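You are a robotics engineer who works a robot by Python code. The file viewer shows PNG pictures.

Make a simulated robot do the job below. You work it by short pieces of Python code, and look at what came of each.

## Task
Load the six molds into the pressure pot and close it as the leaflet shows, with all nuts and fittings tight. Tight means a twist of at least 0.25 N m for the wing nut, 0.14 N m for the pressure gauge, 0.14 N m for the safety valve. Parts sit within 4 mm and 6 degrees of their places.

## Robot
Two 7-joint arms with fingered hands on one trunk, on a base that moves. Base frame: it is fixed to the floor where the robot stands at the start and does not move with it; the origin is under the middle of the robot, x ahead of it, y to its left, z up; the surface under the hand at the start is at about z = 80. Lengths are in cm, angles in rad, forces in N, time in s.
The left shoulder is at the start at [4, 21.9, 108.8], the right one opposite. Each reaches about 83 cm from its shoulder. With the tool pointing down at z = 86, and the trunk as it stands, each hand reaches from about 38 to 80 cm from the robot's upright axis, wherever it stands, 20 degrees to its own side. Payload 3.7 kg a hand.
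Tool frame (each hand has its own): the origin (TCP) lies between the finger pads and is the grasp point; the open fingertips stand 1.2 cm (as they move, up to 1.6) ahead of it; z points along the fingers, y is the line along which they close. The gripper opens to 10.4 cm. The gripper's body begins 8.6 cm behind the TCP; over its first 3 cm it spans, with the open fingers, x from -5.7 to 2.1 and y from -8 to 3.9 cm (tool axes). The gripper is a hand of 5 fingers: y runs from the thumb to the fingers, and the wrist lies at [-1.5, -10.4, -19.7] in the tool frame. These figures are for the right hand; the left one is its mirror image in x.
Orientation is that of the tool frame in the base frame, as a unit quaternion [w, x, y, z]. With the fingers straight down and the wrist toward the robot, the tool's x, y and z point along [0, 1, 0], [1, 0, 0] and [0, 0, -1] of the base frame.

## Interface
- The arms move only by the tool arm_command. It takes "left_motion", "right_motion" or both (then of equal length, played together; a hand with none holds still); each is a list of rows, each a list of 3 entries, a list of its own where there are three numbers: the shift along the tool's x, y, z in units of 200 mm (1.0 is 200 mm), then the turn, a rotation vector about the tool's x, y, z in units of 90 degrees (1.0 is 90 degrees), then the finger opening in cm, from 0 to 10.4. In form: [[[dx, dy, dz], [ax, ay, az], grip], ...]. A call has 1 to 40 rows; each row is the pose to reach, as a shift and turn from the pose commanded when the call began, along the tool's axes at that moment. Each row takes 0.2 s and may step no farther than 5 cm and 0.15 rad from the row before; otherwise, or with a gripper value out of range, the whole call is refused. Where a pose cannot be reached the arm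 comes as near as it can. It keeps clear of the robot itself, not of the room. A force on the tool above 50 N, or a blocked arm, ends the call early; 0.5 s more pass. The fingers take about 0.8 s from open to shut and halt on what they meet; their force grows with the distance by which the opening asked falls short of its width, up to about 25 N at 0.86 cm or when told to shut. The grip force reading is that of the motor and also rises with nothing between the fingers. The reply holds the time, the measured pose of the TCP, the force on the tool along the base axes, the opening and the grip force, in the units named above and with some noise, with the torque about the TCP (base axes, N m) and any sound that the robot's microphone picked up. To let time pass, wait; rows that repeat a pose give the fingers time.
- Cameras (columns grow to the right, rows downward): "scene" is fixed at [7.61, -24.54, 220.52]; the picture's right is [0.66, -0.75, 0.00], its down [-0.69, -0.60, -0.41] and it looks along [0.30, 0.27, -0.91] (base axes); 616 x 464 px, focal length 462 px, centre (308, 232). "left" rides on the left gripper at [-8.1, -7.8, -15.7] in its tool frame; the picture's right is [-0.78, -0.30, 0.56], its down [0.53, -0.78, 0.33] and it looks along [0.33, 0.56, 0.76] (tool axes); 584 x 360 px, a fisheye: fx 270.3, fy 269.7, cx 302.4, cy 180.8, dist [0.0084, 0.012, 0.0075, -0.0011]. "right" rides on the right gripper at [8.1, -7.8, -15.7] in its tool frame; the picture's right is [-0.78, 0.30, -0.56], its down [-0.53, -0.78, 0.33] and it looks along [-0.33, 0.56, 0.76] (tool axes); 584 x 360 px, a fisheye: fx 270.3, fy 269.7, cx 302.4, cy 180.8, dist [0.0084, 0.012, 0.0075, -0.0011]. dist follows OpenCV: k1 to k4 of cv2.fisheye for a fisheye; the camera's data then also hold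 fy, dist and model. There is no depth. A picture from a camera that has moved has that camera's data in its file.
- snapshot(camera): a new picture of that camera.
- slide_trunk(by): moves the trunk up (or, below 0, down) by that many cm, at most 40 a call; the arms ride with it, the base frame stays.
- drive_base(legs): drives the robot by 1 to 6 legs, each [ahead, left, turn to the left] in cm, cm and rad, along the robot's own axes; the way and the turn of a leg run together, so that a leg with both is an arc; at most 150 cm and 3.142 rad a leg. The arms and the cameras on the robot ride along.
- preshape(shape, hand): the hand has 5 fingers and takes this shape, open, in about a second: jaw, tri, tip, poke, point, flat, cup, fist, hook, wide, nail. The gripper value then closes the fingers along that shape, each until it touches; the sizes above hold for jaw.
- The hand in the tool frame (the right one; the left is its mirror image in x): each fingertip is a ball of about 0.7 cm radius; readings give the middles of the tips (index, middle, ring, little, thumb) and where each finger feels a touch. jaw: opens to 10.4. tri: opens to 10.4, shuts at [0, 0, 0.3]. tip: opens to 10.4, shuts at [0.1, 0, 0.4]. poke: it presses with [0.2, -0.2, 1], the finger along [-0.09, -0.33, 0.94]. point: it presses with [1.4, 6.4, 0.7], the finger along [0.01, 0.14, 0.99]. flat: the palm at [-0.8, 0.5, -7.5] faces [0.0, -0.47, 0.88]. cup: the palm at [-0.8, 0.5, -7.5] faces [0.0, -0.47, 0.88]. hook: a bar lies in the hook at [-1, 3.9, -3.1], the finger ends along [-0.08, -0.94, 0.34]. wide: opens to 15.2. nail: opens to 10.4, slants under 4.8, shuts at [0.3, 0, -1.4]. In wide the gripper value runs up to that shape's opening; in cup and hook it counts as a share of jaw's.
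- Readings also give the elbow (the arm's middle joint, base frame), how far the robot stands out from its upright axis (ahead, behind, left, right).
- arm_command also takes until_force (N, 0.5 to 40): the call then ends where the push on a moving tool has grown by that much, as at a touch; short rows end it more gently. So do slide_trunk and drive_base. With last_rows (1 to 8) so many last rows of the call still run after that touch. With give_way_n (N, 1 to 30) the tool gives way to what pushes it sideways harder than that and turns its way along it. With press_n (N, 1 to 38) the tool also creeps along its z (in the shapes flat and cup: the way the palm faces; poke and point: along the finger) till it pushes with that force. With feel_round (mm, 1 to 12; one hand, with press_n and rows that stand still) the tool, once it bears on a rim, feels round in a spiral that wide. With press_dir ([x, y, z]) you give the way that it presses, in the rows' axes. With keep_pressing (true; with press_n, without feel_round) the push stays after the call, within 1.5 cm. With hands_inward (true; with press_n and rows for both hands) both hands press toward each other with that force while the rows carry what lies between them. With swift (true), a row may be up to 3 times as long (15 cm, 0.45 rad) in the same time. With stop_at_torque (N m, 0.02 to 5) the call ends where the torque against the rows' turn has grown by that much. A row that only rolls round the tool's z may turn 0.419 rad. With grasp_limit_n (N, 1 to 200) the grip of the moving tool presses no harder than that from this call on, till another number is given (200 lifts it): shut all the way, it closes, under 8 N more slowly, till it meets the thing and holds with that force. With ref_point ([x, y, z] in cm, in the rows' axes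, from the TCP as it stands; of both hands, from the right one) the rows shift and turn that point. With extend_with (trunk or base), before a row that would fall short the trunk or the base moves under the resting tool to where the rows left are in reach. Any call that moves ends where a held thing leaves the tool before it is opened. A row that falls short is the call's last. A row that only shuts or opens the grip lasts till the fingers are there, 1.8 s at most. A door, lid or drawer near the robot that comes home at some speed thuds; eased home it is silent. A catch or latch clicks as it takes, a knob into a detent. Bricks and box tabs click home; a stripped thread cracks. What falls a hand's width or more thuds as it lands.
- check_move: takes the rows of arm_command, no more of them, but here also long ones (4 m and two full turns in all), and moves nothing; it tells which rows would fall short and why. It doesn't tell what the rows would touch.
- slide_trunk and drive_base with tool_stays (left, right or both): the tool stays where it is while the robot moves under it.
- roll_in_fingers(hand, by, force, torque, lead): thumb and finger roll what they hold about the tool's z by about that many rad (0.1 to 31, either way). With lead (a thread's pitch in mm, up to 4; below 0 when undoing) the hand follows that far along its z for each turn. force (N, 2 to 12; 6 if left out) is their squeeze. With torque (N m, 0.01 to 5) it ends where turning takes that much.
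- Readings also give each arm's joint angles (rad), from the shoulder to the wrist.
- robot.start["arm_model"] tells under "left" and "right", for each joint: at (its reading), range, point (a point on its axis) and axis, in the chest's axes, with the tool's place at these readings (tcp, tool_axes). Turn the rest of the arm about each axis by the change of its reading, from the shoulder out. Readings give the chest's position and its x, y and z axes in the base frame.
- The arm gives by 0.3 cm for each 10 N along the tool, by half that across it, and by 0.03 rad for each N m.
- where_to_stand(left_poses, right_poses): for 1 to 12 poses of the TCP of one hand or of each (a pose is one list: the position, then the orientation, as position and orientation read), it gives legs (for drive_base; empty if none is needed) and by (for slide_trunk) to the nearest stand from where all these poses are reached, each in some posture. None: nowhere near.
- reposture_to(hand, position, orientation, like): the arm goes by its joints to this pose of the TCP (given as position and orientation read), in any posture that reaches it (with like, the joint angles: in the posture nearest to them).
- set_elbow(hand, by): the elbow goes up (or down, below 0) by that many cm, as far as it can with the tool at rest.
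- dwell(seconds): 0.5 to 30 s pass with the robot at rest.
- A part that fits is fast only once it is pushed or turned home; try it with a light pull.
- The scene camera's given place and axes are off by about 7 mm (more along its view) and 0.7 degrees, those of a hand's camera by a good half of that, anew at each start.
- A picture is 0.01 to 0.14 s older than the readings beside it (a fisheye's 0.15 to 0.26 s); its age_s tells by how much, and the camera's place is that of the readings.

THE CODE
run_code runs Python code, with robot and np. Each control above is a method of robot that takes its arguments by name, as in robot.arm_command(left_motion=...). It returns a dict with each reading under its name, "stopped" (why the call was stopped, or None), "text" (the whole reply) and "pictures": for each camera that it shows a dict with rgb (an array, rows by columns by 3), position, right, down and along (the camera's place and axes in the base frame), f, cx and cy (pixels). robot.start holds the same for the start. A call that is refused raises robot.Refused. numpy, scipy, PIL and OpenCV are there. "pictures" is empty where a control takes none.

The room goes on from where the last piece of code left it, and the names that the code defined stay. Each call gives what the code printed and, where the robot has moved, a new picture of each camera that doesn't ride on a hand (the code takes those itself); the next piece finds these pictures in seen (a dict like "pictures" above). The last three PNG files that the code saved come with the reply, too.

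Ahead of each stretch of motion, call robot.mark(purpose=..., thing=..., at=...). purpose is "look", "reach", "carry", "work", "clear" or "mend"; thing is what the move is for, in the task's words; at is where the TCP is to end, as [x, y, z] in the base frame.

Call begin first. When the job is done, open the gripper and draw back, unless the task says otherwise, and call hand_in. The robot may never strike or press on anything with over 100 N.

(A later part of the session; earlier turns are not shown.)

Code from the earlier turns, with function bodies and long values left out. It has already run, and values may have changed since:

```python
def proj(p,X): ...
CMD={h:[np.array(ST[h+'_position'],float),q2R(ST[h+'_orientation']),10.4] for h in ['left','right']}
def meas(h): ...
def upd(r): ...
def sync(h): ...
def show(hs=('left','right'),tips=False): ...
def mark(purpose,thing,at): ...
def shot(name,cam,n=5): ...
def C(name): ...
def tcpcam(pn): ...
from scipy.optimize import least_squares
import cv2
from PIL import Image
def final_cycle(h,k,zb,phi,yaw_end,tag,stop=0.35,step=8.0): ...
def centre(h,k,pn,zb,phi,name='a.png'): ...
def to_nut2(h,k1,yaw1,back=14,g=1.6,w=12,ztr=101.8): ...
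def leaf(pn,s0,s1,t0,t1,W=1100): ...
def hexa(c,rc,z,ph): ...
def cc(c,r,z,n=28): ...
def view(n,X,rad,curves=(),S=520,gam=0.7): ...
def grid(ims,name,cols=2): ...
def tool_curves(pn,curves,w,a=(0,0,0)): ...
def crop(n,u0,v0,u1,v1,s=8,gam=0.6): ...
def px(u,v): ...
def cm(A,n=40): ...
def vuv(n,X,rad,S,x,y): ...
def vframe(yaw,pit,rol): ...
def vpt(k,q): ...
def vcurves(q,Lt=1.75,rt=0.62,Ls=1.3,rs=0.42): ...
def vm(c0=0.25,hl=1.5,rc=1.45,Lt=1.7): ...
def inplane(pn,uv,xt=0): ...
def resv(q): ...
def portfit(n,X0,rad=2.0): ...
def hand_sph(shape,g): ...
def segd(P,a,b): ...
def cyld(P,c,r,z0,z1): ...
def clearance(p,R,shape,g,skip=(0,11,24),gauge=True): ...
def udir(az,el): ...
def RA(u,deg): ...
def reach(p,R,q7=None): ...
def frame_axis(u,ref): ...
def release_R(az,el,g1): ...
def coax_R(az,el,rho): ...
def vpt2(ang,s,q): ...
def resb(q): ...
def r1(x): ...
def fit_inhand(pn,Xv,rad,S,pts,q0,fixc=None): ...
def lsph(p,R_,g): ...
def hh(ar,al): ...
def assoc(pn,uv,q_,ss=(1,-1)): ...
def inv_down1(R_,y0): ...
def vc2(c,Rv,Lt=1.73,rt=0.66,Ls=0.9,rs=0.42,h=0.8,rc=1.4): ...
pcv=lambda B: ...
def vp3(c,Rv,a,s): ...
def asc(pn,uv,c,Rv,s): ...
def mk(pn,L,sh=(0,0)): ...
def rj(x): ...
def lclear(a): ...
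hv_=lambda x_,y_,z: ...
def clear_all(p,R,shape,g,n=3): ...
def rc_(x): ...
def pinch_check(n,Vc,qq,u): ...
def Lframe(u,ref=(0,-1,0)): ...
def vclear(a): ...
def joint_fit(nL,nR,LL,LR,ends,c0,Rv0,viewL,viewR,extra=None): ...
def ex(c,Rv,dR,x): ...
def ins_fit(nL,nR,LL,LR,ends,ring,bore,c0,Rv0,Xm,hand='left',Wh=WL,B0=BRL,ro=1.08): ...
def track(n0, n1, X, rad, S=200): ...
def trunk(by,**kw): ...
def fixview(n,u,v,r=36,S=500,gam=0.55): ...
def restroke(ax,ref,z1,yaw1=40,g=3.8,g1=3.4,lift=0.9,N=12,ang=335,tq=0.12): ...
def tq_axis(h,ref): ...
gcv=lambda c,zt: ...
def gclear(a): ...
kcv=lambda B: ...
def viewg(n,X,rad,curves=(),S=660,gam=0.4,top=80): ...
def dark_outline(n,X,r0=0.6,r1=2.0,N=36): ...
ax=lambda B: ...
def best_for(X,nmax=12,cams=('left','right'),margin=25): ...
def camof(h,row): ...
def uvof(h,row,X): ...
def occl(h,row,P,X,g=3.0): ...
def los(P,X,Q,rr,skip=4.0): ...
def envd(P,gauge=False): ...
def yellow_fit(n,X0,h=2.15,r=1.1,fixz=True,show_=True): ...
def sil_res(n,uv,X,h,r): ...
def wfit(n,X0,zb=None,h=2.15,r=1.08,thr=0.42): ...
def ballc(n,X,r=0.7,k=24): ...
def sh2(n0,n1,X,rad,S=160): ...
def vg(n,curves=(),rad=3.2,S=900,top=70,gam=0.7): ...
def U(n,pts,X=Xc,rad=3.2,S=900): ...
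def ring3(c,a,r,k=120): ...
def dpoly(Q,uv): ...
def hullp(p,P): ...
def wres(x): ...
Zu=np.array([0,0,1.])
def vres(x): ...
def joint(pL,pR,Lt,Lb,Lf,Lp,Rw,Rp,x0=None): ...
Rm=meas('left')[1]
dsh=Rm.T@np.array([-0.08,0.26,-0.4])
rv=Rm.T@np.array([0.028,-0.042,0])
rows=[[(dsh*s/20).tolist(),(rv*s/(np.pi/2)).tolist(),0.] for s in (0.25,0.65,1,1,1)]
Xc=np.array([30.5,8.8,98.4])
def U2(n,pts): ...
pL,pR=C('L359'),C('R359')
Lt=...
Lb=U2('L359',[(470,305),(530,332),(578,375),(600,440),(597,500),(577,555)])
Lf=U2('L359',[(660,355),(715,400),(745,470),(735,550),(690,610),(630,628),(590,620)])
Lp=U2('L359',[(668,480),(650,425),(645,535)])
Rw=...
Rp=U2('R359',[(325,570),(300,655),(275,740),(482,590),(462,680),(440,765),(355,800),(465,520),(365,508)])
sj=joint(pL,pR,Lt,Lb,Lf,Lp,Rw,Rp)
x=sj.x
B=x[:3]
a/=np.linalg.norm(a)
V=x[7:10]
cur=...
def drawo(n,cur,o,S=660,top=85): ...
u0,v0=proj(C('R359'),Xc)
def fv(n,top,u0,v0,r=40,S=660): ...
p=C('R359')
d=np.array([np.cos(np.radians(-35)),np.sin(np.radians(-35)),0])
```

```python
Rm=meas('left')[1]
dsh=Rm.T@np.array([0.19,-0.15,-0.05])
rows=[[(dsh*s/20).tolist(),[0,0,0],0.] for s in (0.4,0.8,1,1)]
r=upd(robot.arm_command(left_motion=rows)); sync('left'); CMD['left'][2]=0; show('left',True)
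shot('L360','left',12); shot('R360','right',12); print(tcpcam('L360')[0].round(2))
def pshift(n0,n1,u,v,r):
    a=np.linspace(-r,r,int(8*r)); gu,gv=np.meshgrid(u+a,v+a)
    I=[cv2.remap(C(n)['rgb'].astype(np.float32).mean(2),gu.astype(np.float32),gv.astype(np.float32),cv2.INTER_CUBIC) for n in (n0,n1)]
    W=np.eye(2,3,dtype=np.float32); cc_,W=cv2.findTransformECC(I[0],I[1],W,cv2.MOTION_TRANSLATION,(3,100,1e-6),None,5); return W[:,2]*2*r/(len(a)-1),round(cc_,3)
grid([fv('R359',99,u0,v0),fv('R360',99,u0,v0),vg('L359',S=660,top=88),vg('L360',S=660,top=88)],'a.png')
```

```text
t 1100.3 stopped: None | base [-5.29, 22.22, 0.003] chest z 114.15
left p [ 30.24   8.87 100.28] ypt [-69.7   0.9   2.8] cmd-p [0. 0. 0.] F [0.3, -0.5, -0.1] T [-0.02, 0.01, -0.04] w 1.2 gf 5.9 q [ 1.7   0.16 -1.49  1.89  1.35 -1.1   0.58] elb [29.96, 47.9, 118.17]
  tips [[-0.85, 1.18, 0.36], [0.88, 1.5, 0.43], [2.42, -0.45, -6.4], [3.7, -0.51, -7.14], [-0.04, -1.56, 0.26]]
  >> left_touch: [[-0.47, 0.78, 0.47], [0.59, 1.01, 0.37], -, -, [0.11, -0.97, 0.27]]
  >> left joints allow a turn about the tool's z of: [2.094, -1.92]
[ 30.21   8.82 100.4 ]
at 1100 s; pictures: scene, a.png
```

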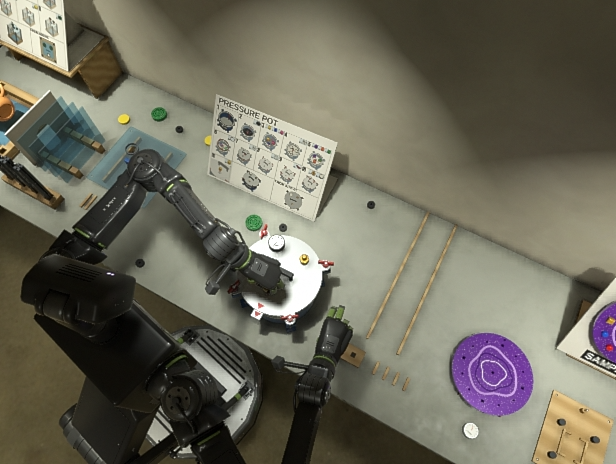

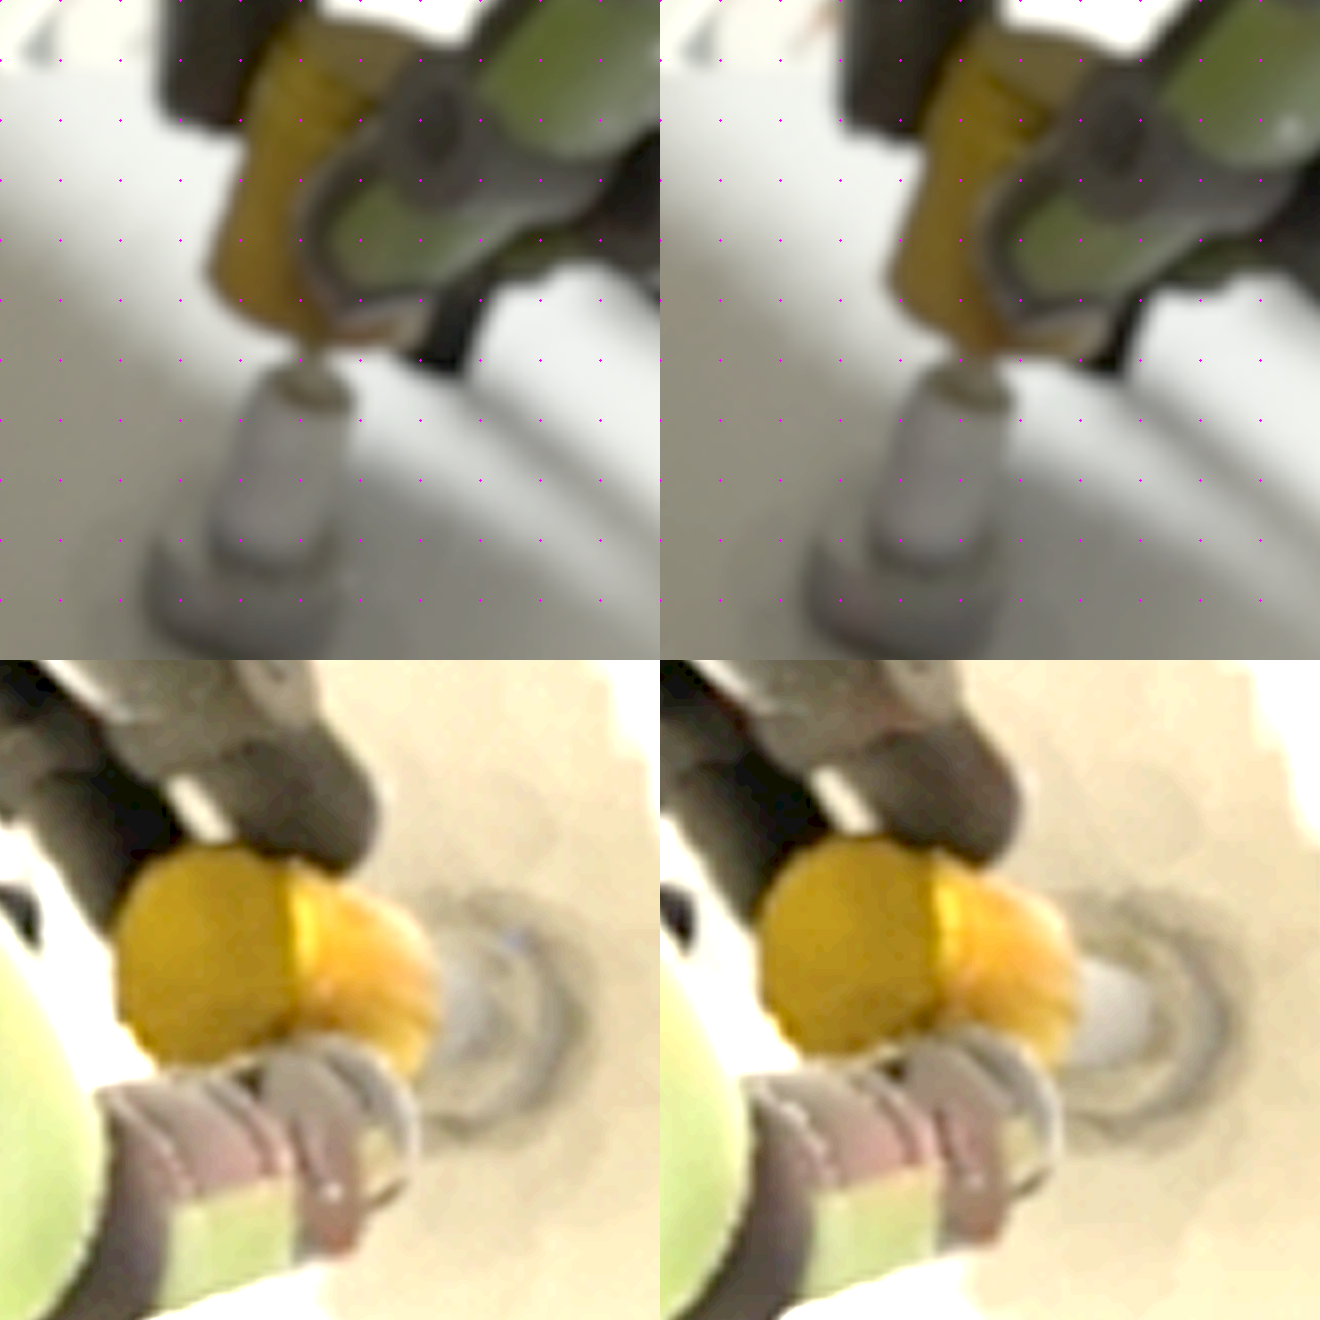

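```python
uw=Rw.mean(0); dW,c1=pshift('R359','R360',uw[0]+2,uw[1]-3,16); up=Rp.mean(0); dV,c2=pshift('R359','R360',up[0]-3,up[1]+8,12); print(dW,c1,dV,c2)
ul=Lt.mean(0); dWl,c3=pshift('L359','L360',ul[0]+4,ul[1],20); print(dWl,c3)
Image.fromarray(vg('L360',top=93,gam=1.0)).save('a.png'); Image.fromarray(vg('R360',top=97,gam=0.8)).save('b.png')
```

```text
[2.49 1.11] 0.995 [ 0.   -0.06] 0.99
[0.06 0.04] 0.991
at 1100 s; pictures: a.png, b.png
```

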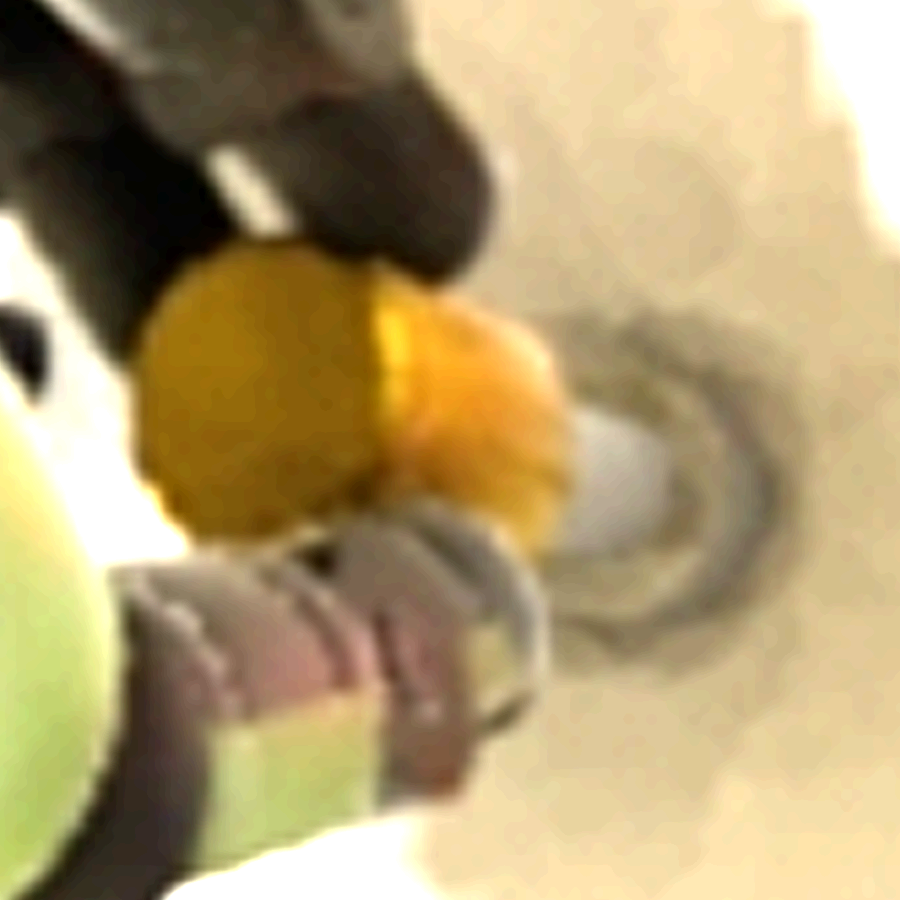

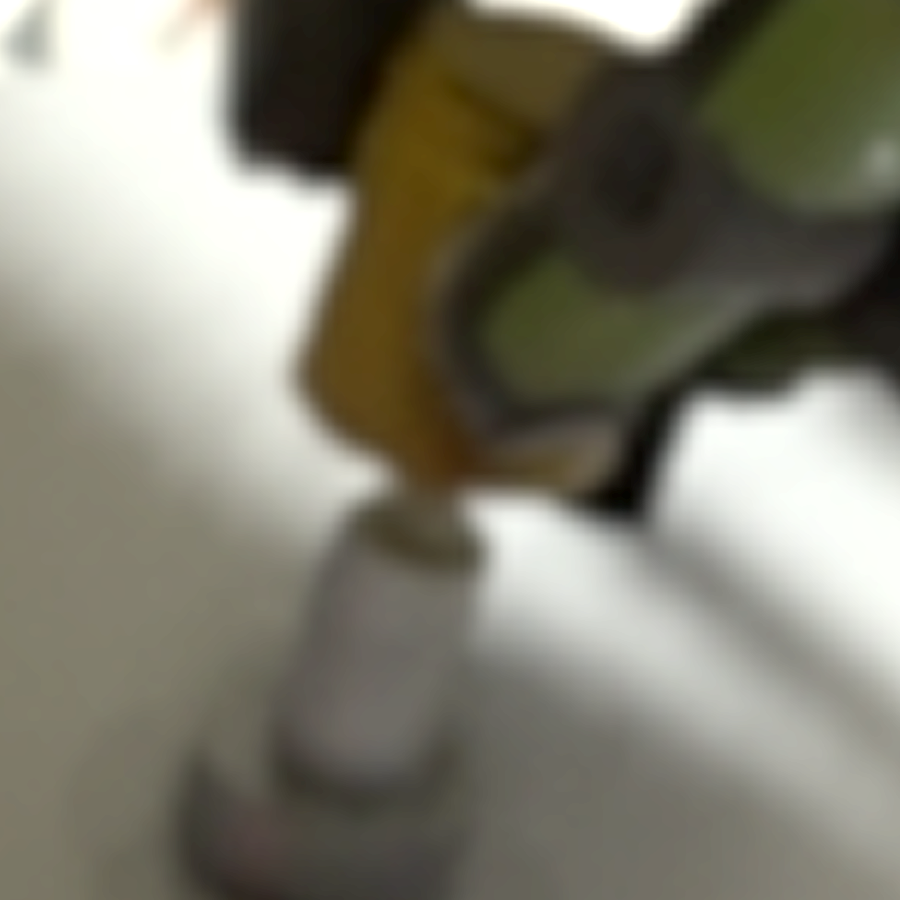

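```python
pL,pR=C('L360'),C('R360')
Lt2=Lt+dWl; Lb2=U2('L360',[(445,293),(510,320),(552,360),(572,430),(570,490),(550,545)])
Lf2=U2('L360',[(650,362),(705,405),(735,475),(722,550),(680,600),(625,625),(580,618)]); Lp2=U2('L360',[(668,485),(650,435),(645,535),(590,410),(580,556)])
Rw2=Rw+dW; Rp2=Rp+dV
sj=joint(pL,pR,Lt2,Lb2,Lf2,Lp2,Rw2,Rp2); x=sj.x; print(x.round(3)); print('offset',(x[7:10]-x[:3]).round(2))
B=x[:3]; a=np.r_[x[3:5],1]; a/=np.linalg.norm(a); V=x[7:10]
cur=[ring3(B,a,x[5],36),ring3(B+x[6]*a,a,x[5],36),ring3(V,Zu,0.45,16),ring3(V-[0,0,x[10]],Zu,0.5,16),ring3(V-[0,0,x[10]],Zu,1.0,28)]
grid([drawo('L360',cur,0,top=93),drawo('R360',cur,x[11:13],top=95)],'a.png')
```

```text
[30.17  8.93 98.97 -0.02 -0.01  1.01  2.25 30.26  8.88 98.21  1.75 -1.9  -4.86]
offset [ 0.1  -0.06 -0.77]
at 1100 s; pictures: a.png
```

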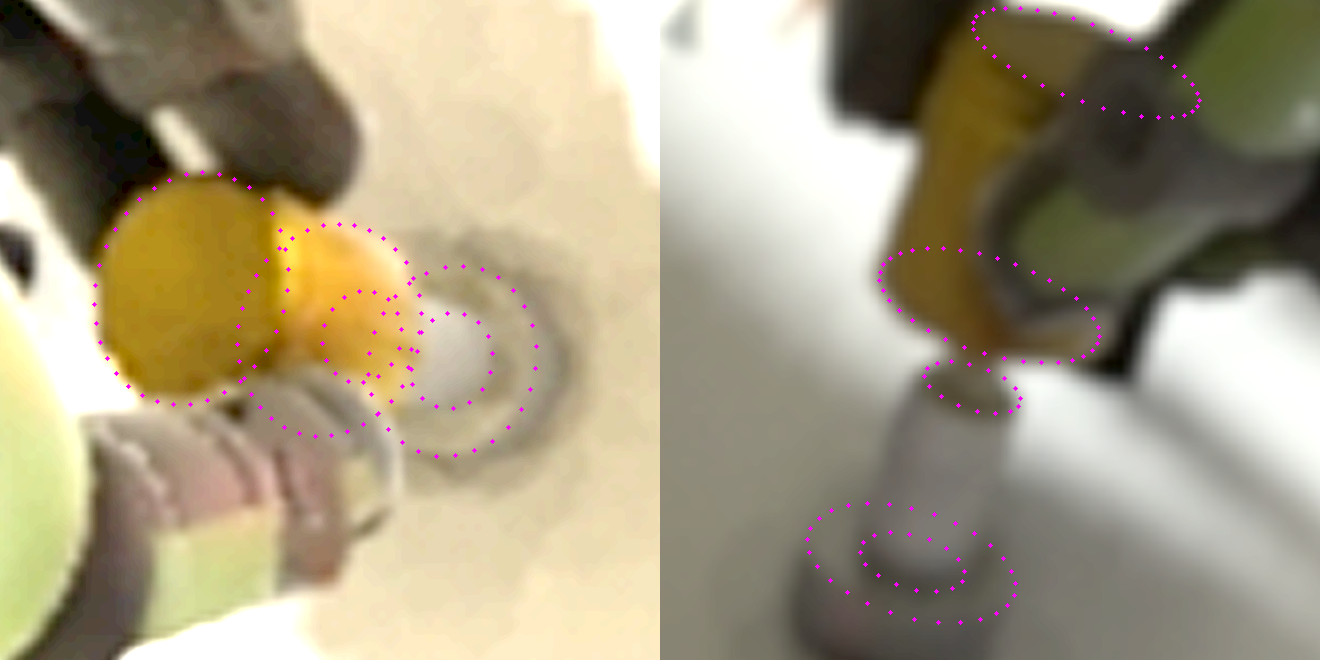

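```python
Rm=meas('left')[1]
dsh=Rm.T@np.array([0.07,-0.045,0.0])
r=upd(robot.arm_command(left_motion=[[(dsh*s/20).tolist(),[0,0,0],0.] for s in (0.6,1,1)])); sync('left'); CMD['left'][2]=0
shot('R361','right',8); shot('L361','left',8)
uw=Rw2.mean(0); dW2,c1=pshift('R360','R361',uw[0]+2,uw[1]-3,16); uf=Lf2.mean(0); dF,c2=pshift('L360','L361',uf[0]-2,uf[1],9); print(dW2,c1,dF,c2)
sj=joint(C('L361'),C('R361'),Lt2,Lb2,Lf2+dF,Lp2+dF,Rw2+dW2,Rp2); x=sj.x; o=x[7:10]-x[:3]; print('offset',o.round(2))
if np.linalg.norm(o[:2])<0.1:
    r=trunk(-1.05,until_force=3); show('left',True)
    shot('R362','right',8); shot('L362','left',8)
    u1,v1=proj(C('R362'),Xc); ul,vl=proj(C('L361'),Xc)
    grid([fv('R361',99,u0,v0),fv('R362',99,u1,v1),fv('L361',95,ul,vl),fv('L362',95,ul,vl)],'a.png')
```

```text
[1.82 0.49] 0.994 [0.99 0.45] 0.884
offset [-0.03  0.01 -0.77]
t 1102.5 stopped: None | base [-5.29, 22.22, 0.003] chest z 112.81
left p [30.44  8.75 99.3 ] ypt [-69.7   0.9   2.8] cmd-p [ 0.04 -0.11  0.13] F [0.3, -1.5, 1.3] T [0.04, -0.03, 0.03] w 0.84 gf 4.2 q [ 1.72  0.16 -1.5   1.88  1.37 -1.09  0.57] elb [29.86, 47.74, 117.69]
  tips [[-0.85, 1.01, 0.38], [0.92, 1.23, 0.46], [2.42, -0.45, -6.4], [3.82, -0.58, -6.95], [-0.02, -1.3, 0.34]]
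at 1105 s; pictures: scene, a.png
```

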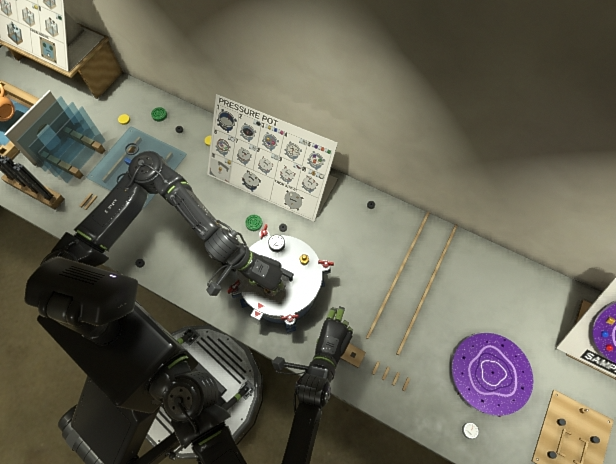

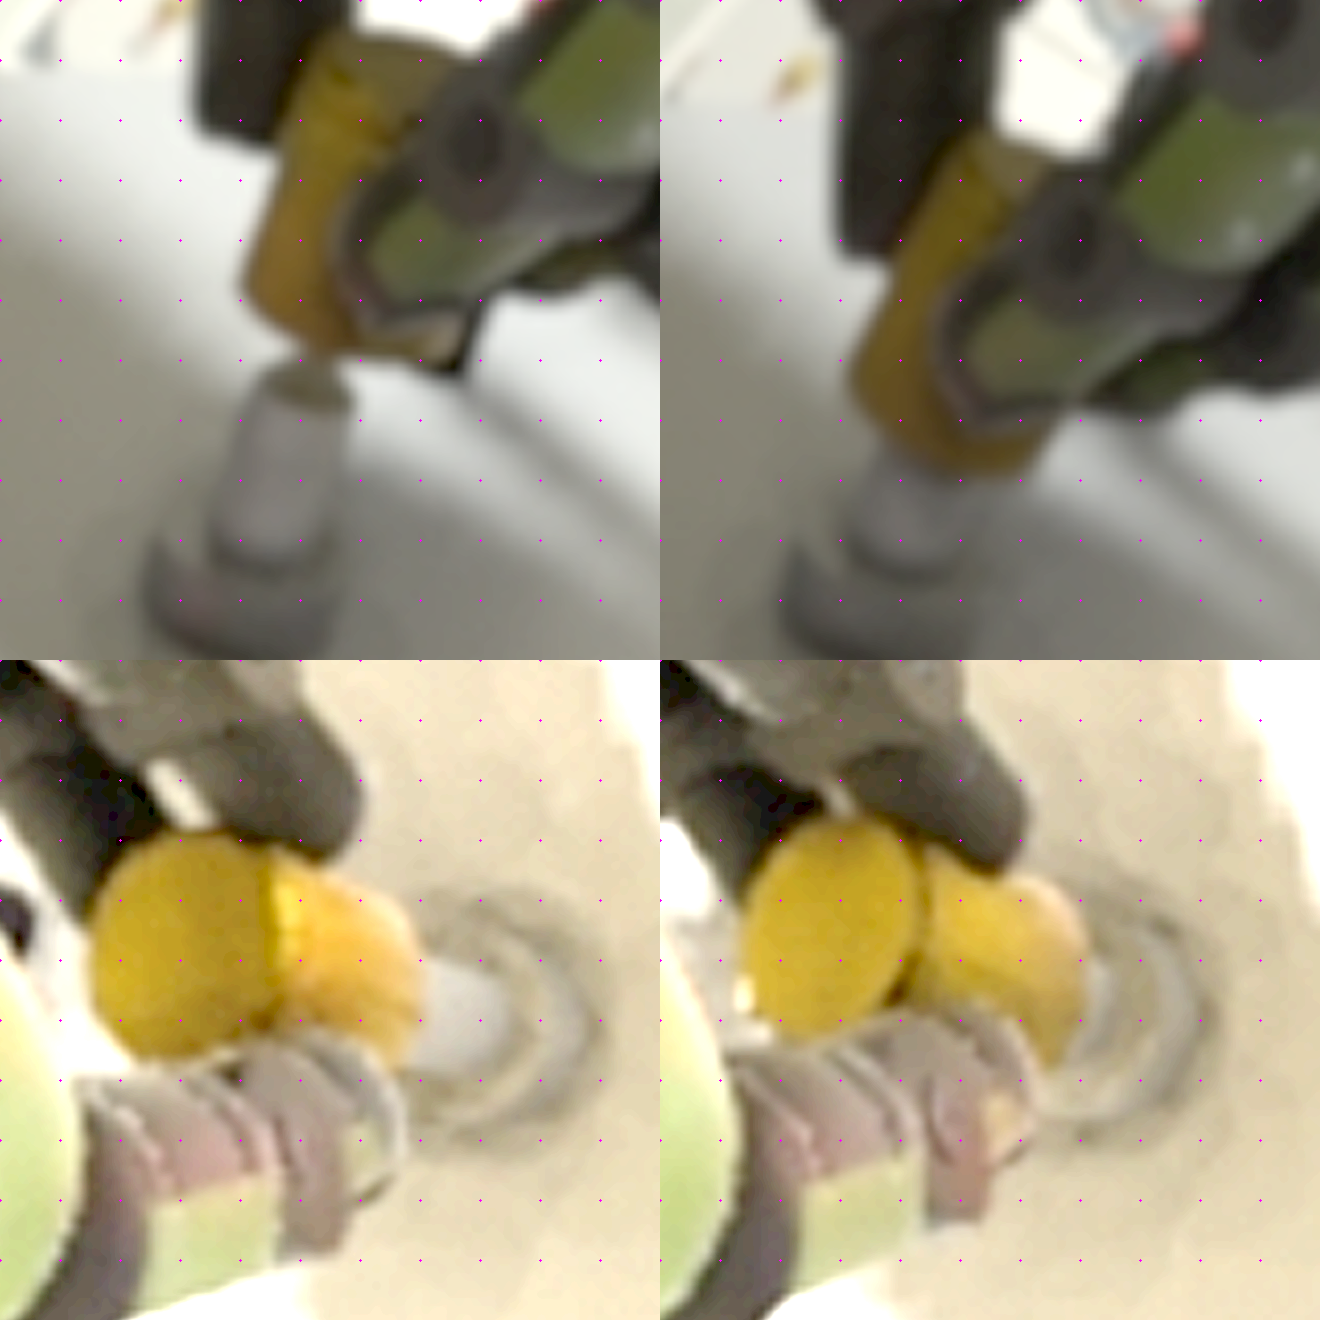

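```python
print(r['text'][:1200])
shot('R363','right',10); shot('L363','left',10)
show('left',True)
rr=robot.snapshot('left'); print([k for k in rr.keys()]); print(rr['text'][:900])
grid([fv('R362',99,u1,v1),fv('R363',99,u1,v1),fv('L362',95,ul,vl),fv('L363',95,ul,vl)],'a.png')
```

```text
clock: 1102.5
left_position: [30.44, 8.75, 99.3]
left_orientation: [-0.012, 0.984, 0.176, 0.023]
left_contact_force: [0.3, -1.5, 1.3]
left_wrist_torque: [0.04, -0.03, 0.03]
left_grip_width: 0.84
left_gripper_force: 4.2
left_shape: tri
left_fingertips: [[-0.85, 1.01, 0.38], [0.92, 1.23, 0.46], [2.42, -0.45, -6.4], [3.82, -0.58, -6.95], [-0.02, -1.3, 0.34]]
left_joint angles: [1.716, 0.159, -1.499, 1.878, 1.367, -1.093, 0.574]
left_elbow: [29.86, 47.74, 117.69]
right_position: [35.07, -11.04, 96.72]
right_orientation: [0.149, 0.555, 0.79, 0.214]
right_contact_force: [-0.7, 0.5, 0.9]
right_wrist_torque: [0.0, -0.02, 0.01]
right_grip_width: 5.64
right_gripper_force: 0.1
right_shape: tri
right_fingertips: [[0.79, 3.53, 0.38], [-0.89, 3.47, 0.44], [-2.45, -0.67, -5.63], [-3.63, -0.83, -6.21], [0.05, -3.55, 0.31]]
right_joint angles: [1.899, 1.92, -1.998, 2.346, -1.986, 0.405, -2.868]
right_elbow: [-9.13, -29.85, 109.15]
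trunk travel left (down, up): [-36.8, 10.3]
robot x, y, heading: [-5.29, 22.22, 0.003]
stands out: [45.2, 36.5, 30.3, 59.4]
chest position: [-5.31, 22.65, 112.81]
chest axes: [[1.0, 0.0039, -0.0007], [-0.0039, 1.0, 0.0021], [0.0007, -0.0021, 1.0]]
t 1102.5 stopped: None | base [-5.29, 22.22, 0.003] chest z 112.81
left p [30.44  8.75 99.3 ] ypt [-69.7   0.9   2.8] cmd-p [ 0.04 -0.11  0.13] F [0.3, -1.5, 1.3] T [0.04, -0.03, 0.03] w 0.84 gf 4.2 q [ 1.72  0.16 -1.5   1.88  1.37 -1.09  0.57] elb [29.86, 47.74, 117.69]
  tips [[-0.85, 1.01, 0.38], [0.92, 1.23, 0.46], [2.42, -0.45, -6.4], [3.82, -0.58, -6.95], [-0.02, -1.3, 0.34]]
Traceback (most recent call last):
  File "code429", line 5, in <module>
    rr=robot.snapshot('left'); print([k for k in rr.keys()]); print(rr['text'][:900])
TypeError: Robot.__getattr__.<locals>.call() takes 0 positional arguments but 1 was given
at 1111 s; pictures: none, as the robot has not moved
```

```python
rr=robot.snapshot(camera='left'); print([k for k in rr.keys()]); print(rr['text'][:900])
grid([fv('R362',99,u1,v1),fv('R363',99,u1,v1),fv('L362',95,ul,vl),fv('L363',95,ul,vl)],'a.png')
```

```text
['stopped', 'text', 'taken', 'pictures']
taken
at 1113 s; pictures: a.png
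```

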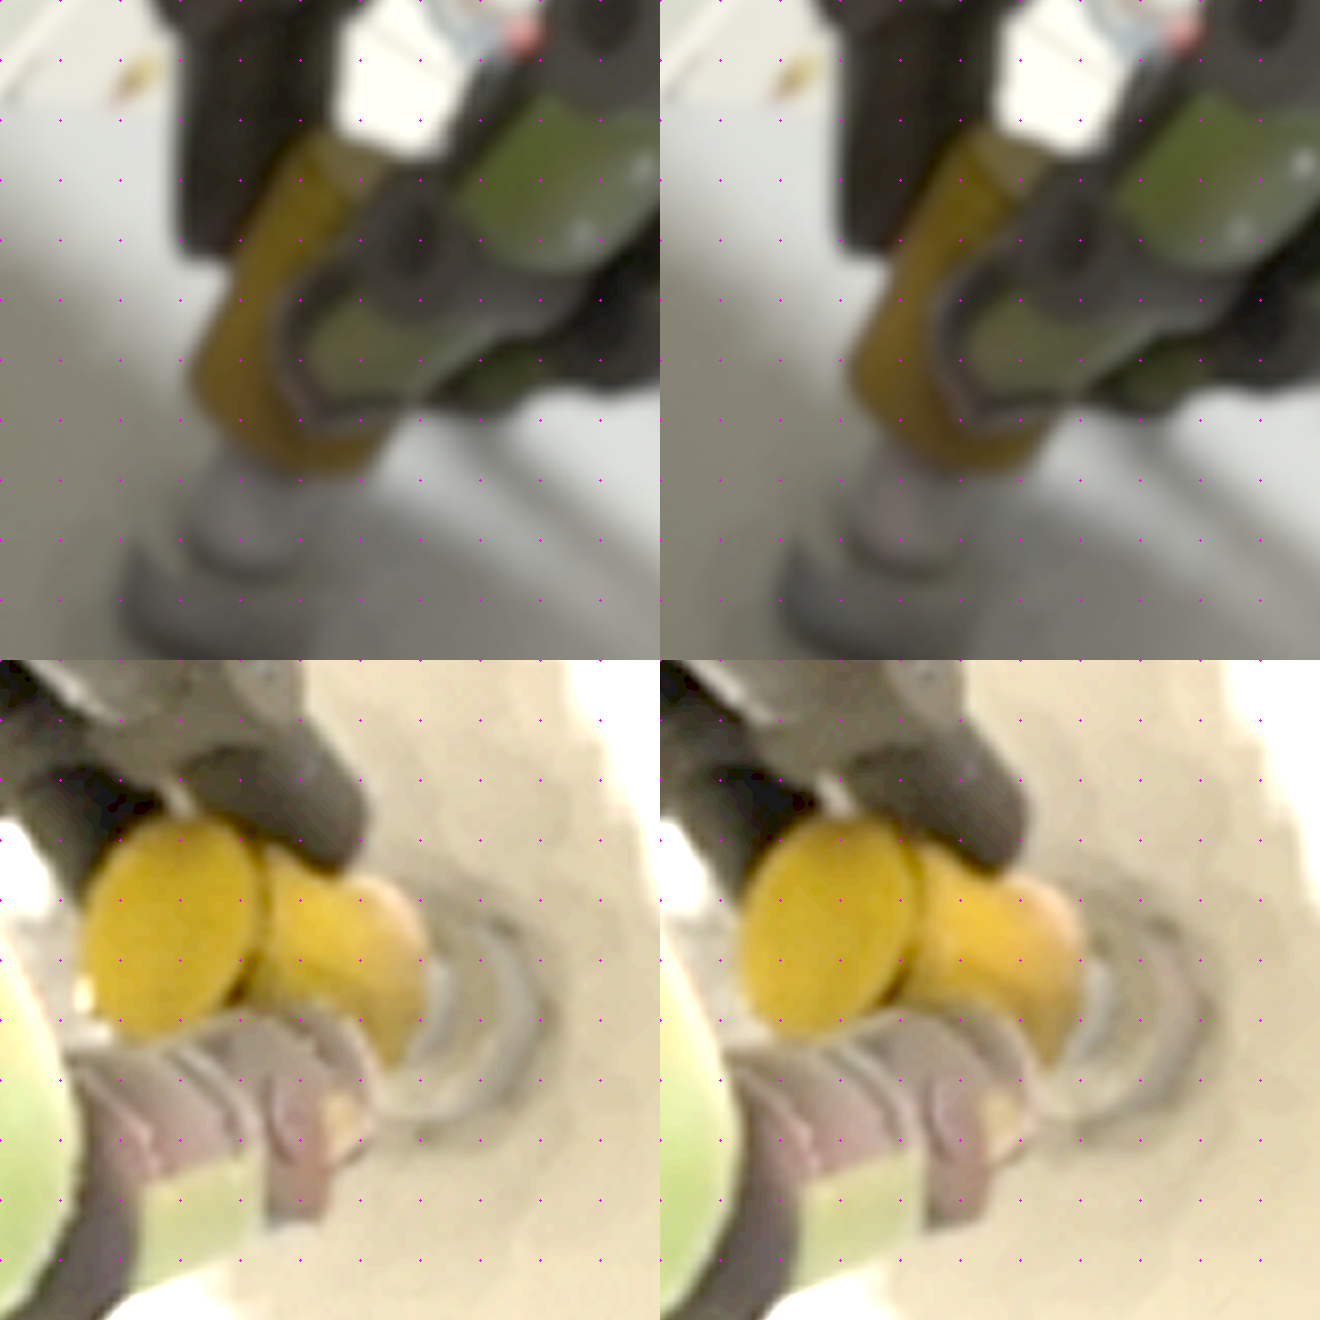

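```python
Xc=np.array([30.5,8.8,98.0])
Image.fromarray(vg('L363',top=93,gam=0.9)).save('a.png'); Image.fromarray(vg('R363',top=93,gam=0.6)).save('b.png')
```

```text
at 1113 s; pictures: a.png, b.png
```

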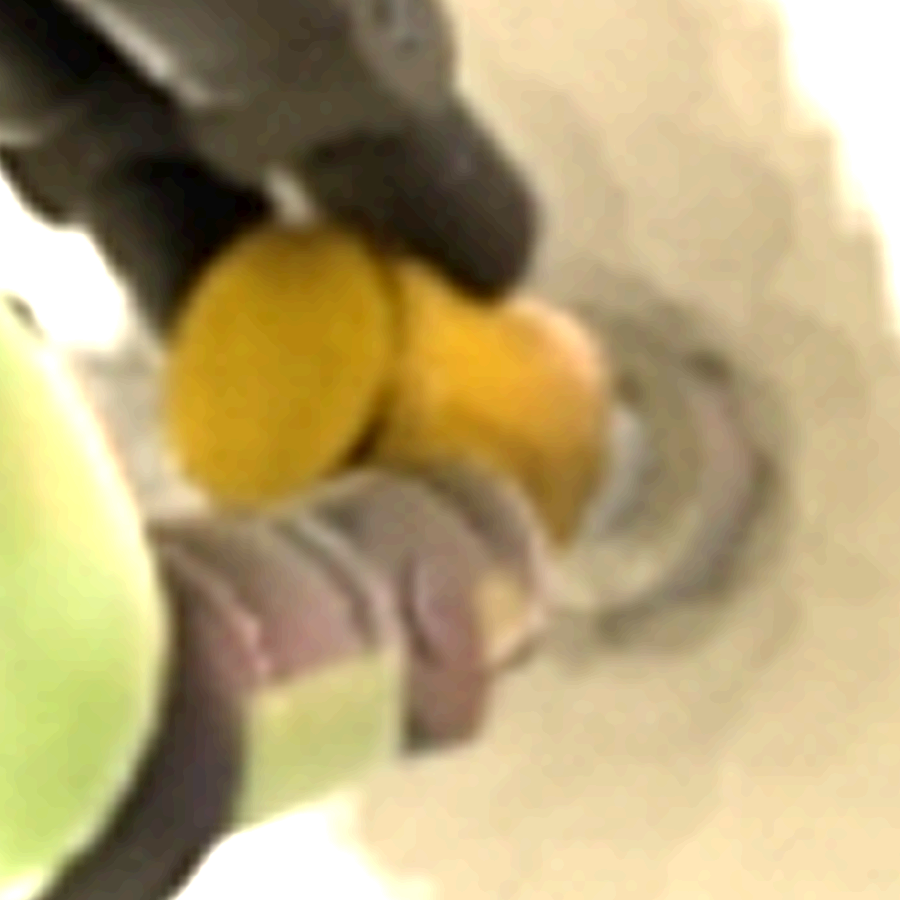

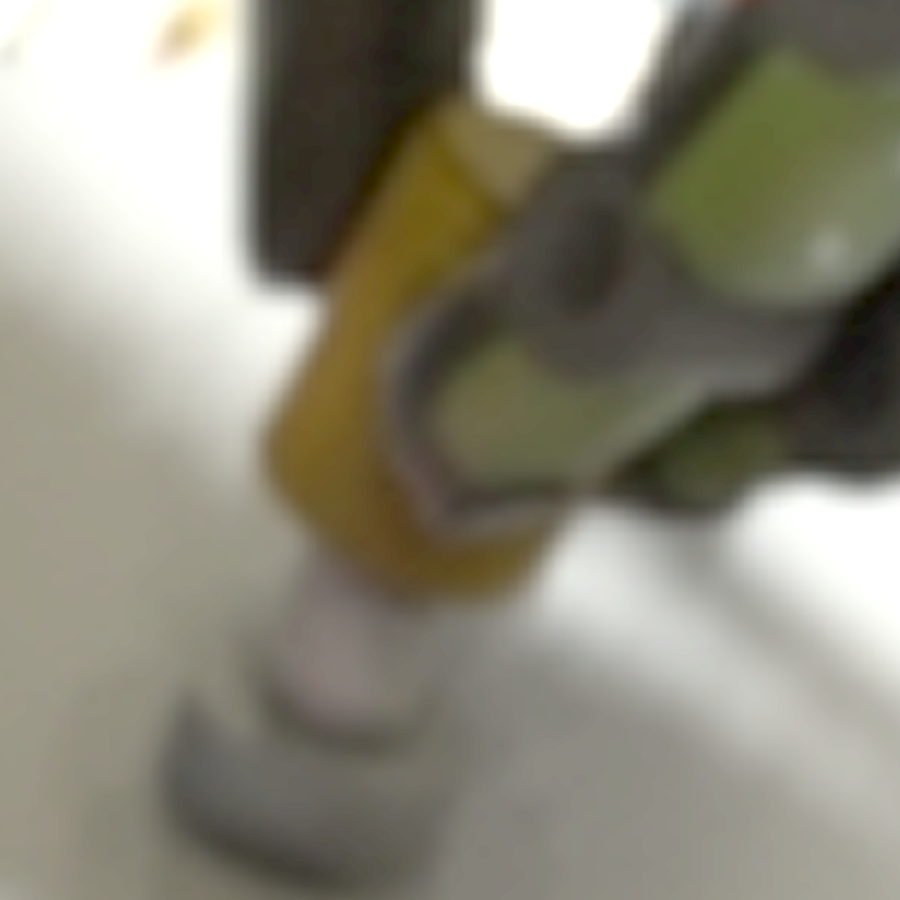

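```python
pL,pR=C('L363'),C('R363')
Lt=U2('L363',[(305,226),(235,243),(187,310),(165,400),(180,470),(225,505),(270,507),(335,465),(380,400),(392,330),(375,265),(345,235)])
Lb=U2('L363',[(515,298),(565,315),(600,360),(612,420),(600,485),(572,540)])
Lf=U2('L363',[(690,360),(735,410),(750,470),(725,535),(680,590),(620,610),(580,612)]); Lp=U2('L363',[(660,460),(640,405),(625,528)])
Rw=U2('R363',[(325,300),(292,375),(265,445),(285,505),(340,560),(410,595),(480,600),(530,580),(562,525),(445,98),(520,120),(395,170)])
Rp=U2('R363',[(300,580),(265,660),(440,650),(425,710),(345,735),(280,700)])
def joint2(pL,pR,Lt,Lb,Lf,Lp,Rw,Rp):
    def f(x):
        B=x[:3]; a=np.r_[x[3:5],1]; a/=np.linalg.norm(a); r=x[5]; T_=B+x[6]*a; P=np.r_[ring3(B,a,r),ring3(T_,a,r)]
        V=x[7:10]; h=x[10]; PV=np.r_[ring3(V,Zu,0.42),ring3(V-[0,0,0.1],Zu,0.5),ring3(V-[0,0,h],Zu,0.5)]; o=x[11:13]
        return np.r_[dpoly(proj(pL,ring3(T_,a,r)),Lt),dpoly(hullp(pL,P),Lb),dpoly(hullp(pR,P),Rw+o),(x[6]-2.24)*10,
                     dpoly(proj(pL,ring3(V-[0,0,h],Zu,1.0)),Lf),dpoly(hullp(pL,PV),Lp),dpoly(hullp(pR,PV),Rp+o),(h-1.78)*30,o*0.15]
    return least_squares(f,[30.5,8.7,97.6,0.15,-0.1,1.05,2.24,30.5,8.8,97.85,1.78,0,0])
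sj=joint2(pL,pR,Lt,Lb,Lf,Lp,Rw,Rp); x=sj.x; print(x.round(3)); print(sj.fun.round(1)); print('offset',(x[7:10]-x[:3]).round(2))
B=x[:3]; a=np.r_[x[3:5],1]; a/=np.linalg.norm(a); V=x[7:10]; print('tilt',np.degrees(np.arccos(a[2])),np.degrees(np.arctan2(a[1],a[0])))
cur=[ring3(B,a,x[5],36),ring3(B+x[6]*a,a,x[5],36),ring3(V,Zu,0.45,16),ring3(V-[0,0,x[10]],Zu,0.5,16),ring3(V-[0,0,x[10]],Zu,1.0,28)]
grid([drawo('L363',cur,0,top=93),drawo('R363',cur,x[11:13],top=95)],'a.png')
P_,Rm=tcpcam('L363'); print(P_.round(2),'bottom in tool',(Rm.T@(B-P_)).round(2),'axis in tool',(Rm.T@a).round(2))
```

```text
[ 29.75   8.96  98.45   0.1   -0.09   0.95   2.33  29.74   8.94  98.88   1.78  -2.65 -12.16]
[-0.7  0.3  0.   0.1  0.2 -0.3 -0.6 -0.8 -0.2 -0.2 -0.3 -0.5  0.   0.4 -0.5 -0.8 -0.8 -0.3  1.3  0.6 -0.2  0.1  0.8  1.   0.2  0.2  0.1  0.8 -1.1  1.4  0.8  0.1  1.2
  1.9  1.2  1.1  0.4  0.5 -0.7  0.4 -0.5 -0.8 -0.3  0.9  1.5 -0.8 -1.5  0.  -0.4 -1.8]
offset [-0.   -0.02  0.43]
tilt 7.375753776104467 -41.218022281956486
[30.32  8.68 99.32] bottom in tool [-0.48 -0.44  0.85] axis in tool [ 0.11  0.1  -0.99]
at 1113 s; pictures: a.png
```

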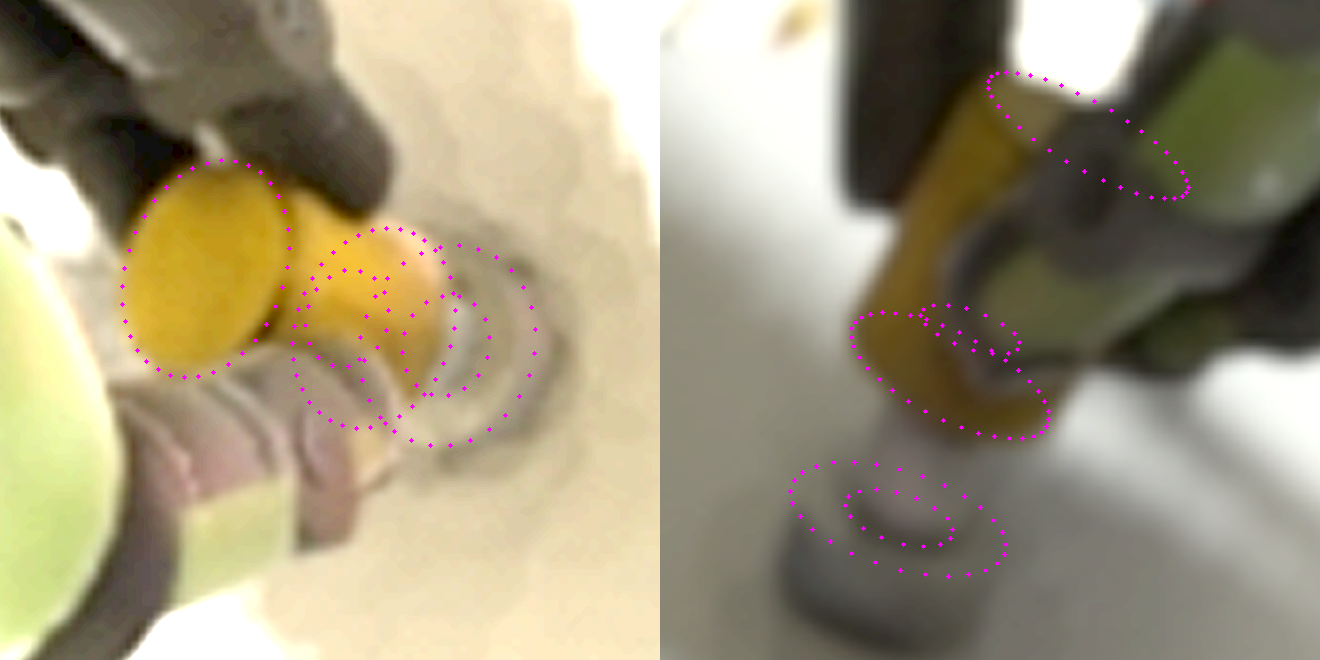

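```python
r=upd(robot.dwell(seconds=0.6)); print(r['text'][:800])
```

```text
clock: 1116.4
left_position: [30.46, 8.75, 99.28]
left_orientation: [-0.012, 0.984, 0.176, 0.023]
left_contact_force: [0.4, 0.4, -0.3]
left_mean force: [0.23, -0.58, -0.17]
left_wrist_torque: [0.0, -0.01, -0.03]
left_grip_width: 1.02
left_gripper_force: 4.3
left_shape: tri
left_fingertips: [[-0.85, 1.01, 0.38], [0.92, 1.23, 0.46], [2.47, -0.65, -6.31], [3.69, -0.65, -6.89], [-0.03, -1.31, 0.29]]
left_joint angles: [1.716, 0.159, -1.499, 1.878, 1.367, -1.093, 0.574]
left_elbow: [29.66, 47.81, 117.37]
right_position: [35.1, -11.02, 96.67]
right_orientation: [0.149, 0.555, 0.79, 0.214]
right_contact_force: [-0.2, -0.2, 0.0]
right_mean force: [-0.19, 0.02, 0.06]
right_wrist_torque: [-0.02, -0.01, 0.04]
right_grip_width: 5.64
right_gripper_force: 0.0
right_shape: tri
right_fingertips: [[0.79, 3
at 1116 s; pictures: scene
```

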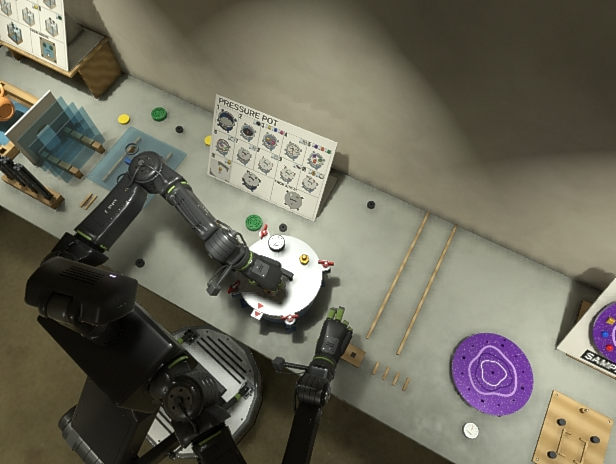

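```python
r=trunk(-0.7,until_force=3); show('left',True)
shot('R364','right',8); shot('L364','left',8)
u2,v2=proj(C('R364'),Xc+[0,0,0.4])
grid([fv('R363',99,u1,v1),fv('R364',99,u2,v2),fv('L363',95,ul,vl),fv('L364',95,ul,vl)],'a.png')
```

```text
t 1119.8 stopped: None | base [-5.29, 22.23, 0.003] chest z 112.5
left p [30.26  8.8  98.67] ypt [-69.7   0.9   2.8] cmd-p [ 0.22 -0.16  0.06] F [-0.6, 0.3, 0.7] T [0.0, 0.02, 0.02] w 1.02 gf 4.0 q [ 1.71  0.16 -1.5   1.88  1.36 -1.09  0.58] elb [30.02, 47.87, 116.99]
  tips [[-0.85, 1.01, 0.38], [0.87, 1.24, 0.45], [2.47, -0.65, -6.31], [3.69, -0.65, -6.89], [-0.03, -1.31, 0.29]]
at 1123 s; pictures: scene, a.png
```

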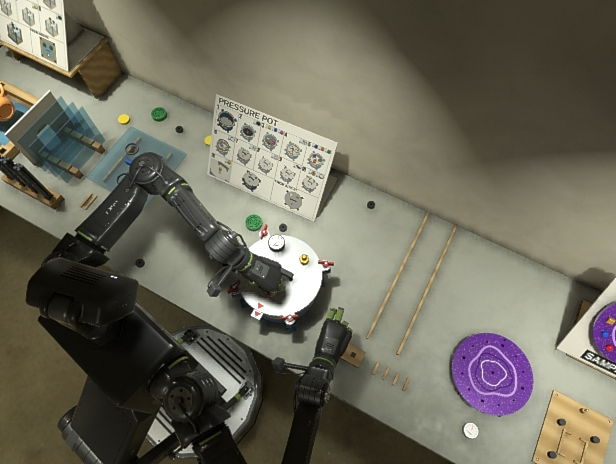

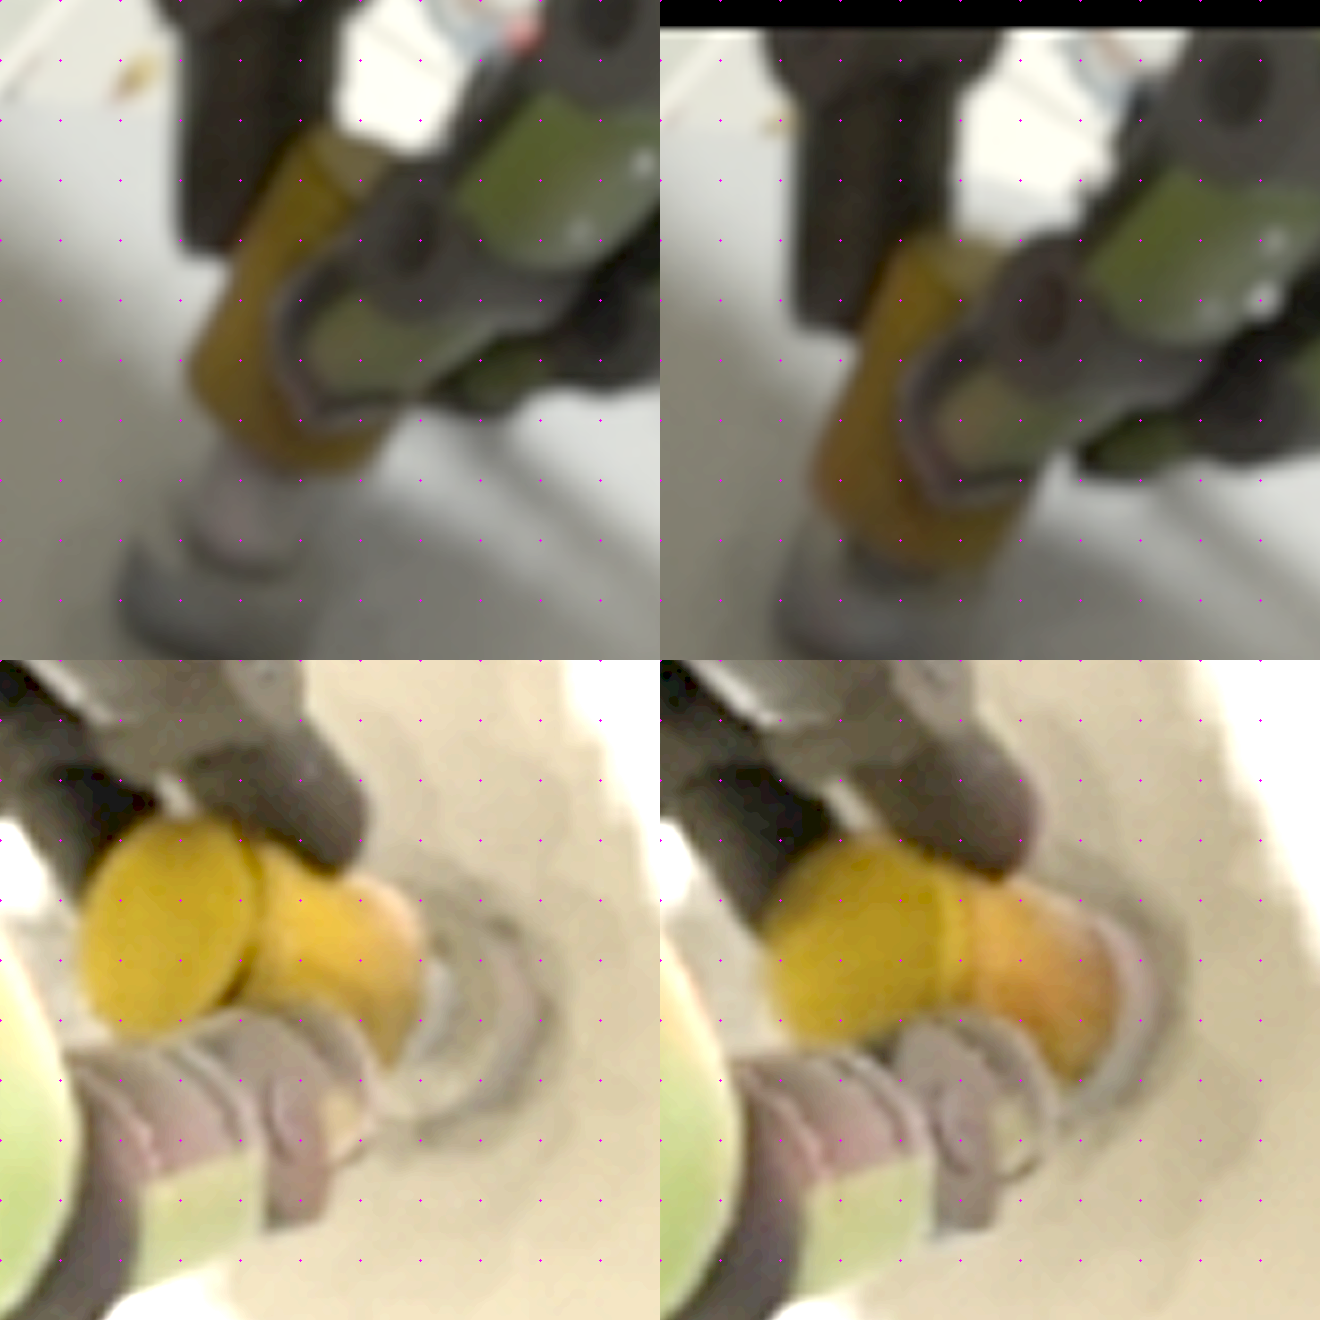

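```python
mark('work','yellow weight',[30.3,8.8,98.1])
r=trunk(-0.6,until_force=3); show('left',True); print([l for l in r['text'].split('\n') if any(k in l for k in('sound','click','heard','micro','thud'))])
shot('R365','right',8); shot('L365','left',8)
u3,v3=proj(C('R365'),Xc+[0,0,-0.6]); u2,v2=proj(C('R364'),Xc+[0,0,-0.6])
grid([fv('R364',99,u2,v2),fv('R365',99,u3,v3),fv('L364',95,ul,vl),fv('L365',95,ul,vl)],'a.png')
```

```text
t 1124.1 stopped: None | base [-5.29, 22.22, 0.003] chest z 111.69
left p [30.41  8.8  98.1 ] ypt [-69.7   0.9   2.8] cmd-p [ 0.07 -0.16  0.03] F [-0.4, 0.6, -0.2] T [0.0, 0.02, -0.02] w 0.72 gf 3.6 q [ 1.72  0.16 -1.5   1.88  1.36 -1.09  0.57] elb [29.83, 47.9, 116.47]
  tips [[-0.87, 0.88, 0.41], [0.85, 1.25, 0.54], [2.43, -0.59, -6.06], [3.67, -0.78, -6.65], [0.01, -1.37, 0.36]]
  >> left_touch: [-, [0.46, 1.06, 1.01], -, -, [0.06, -1.0, 0.29]]
[]
at 1127 s; pictures: scene, a.png
```

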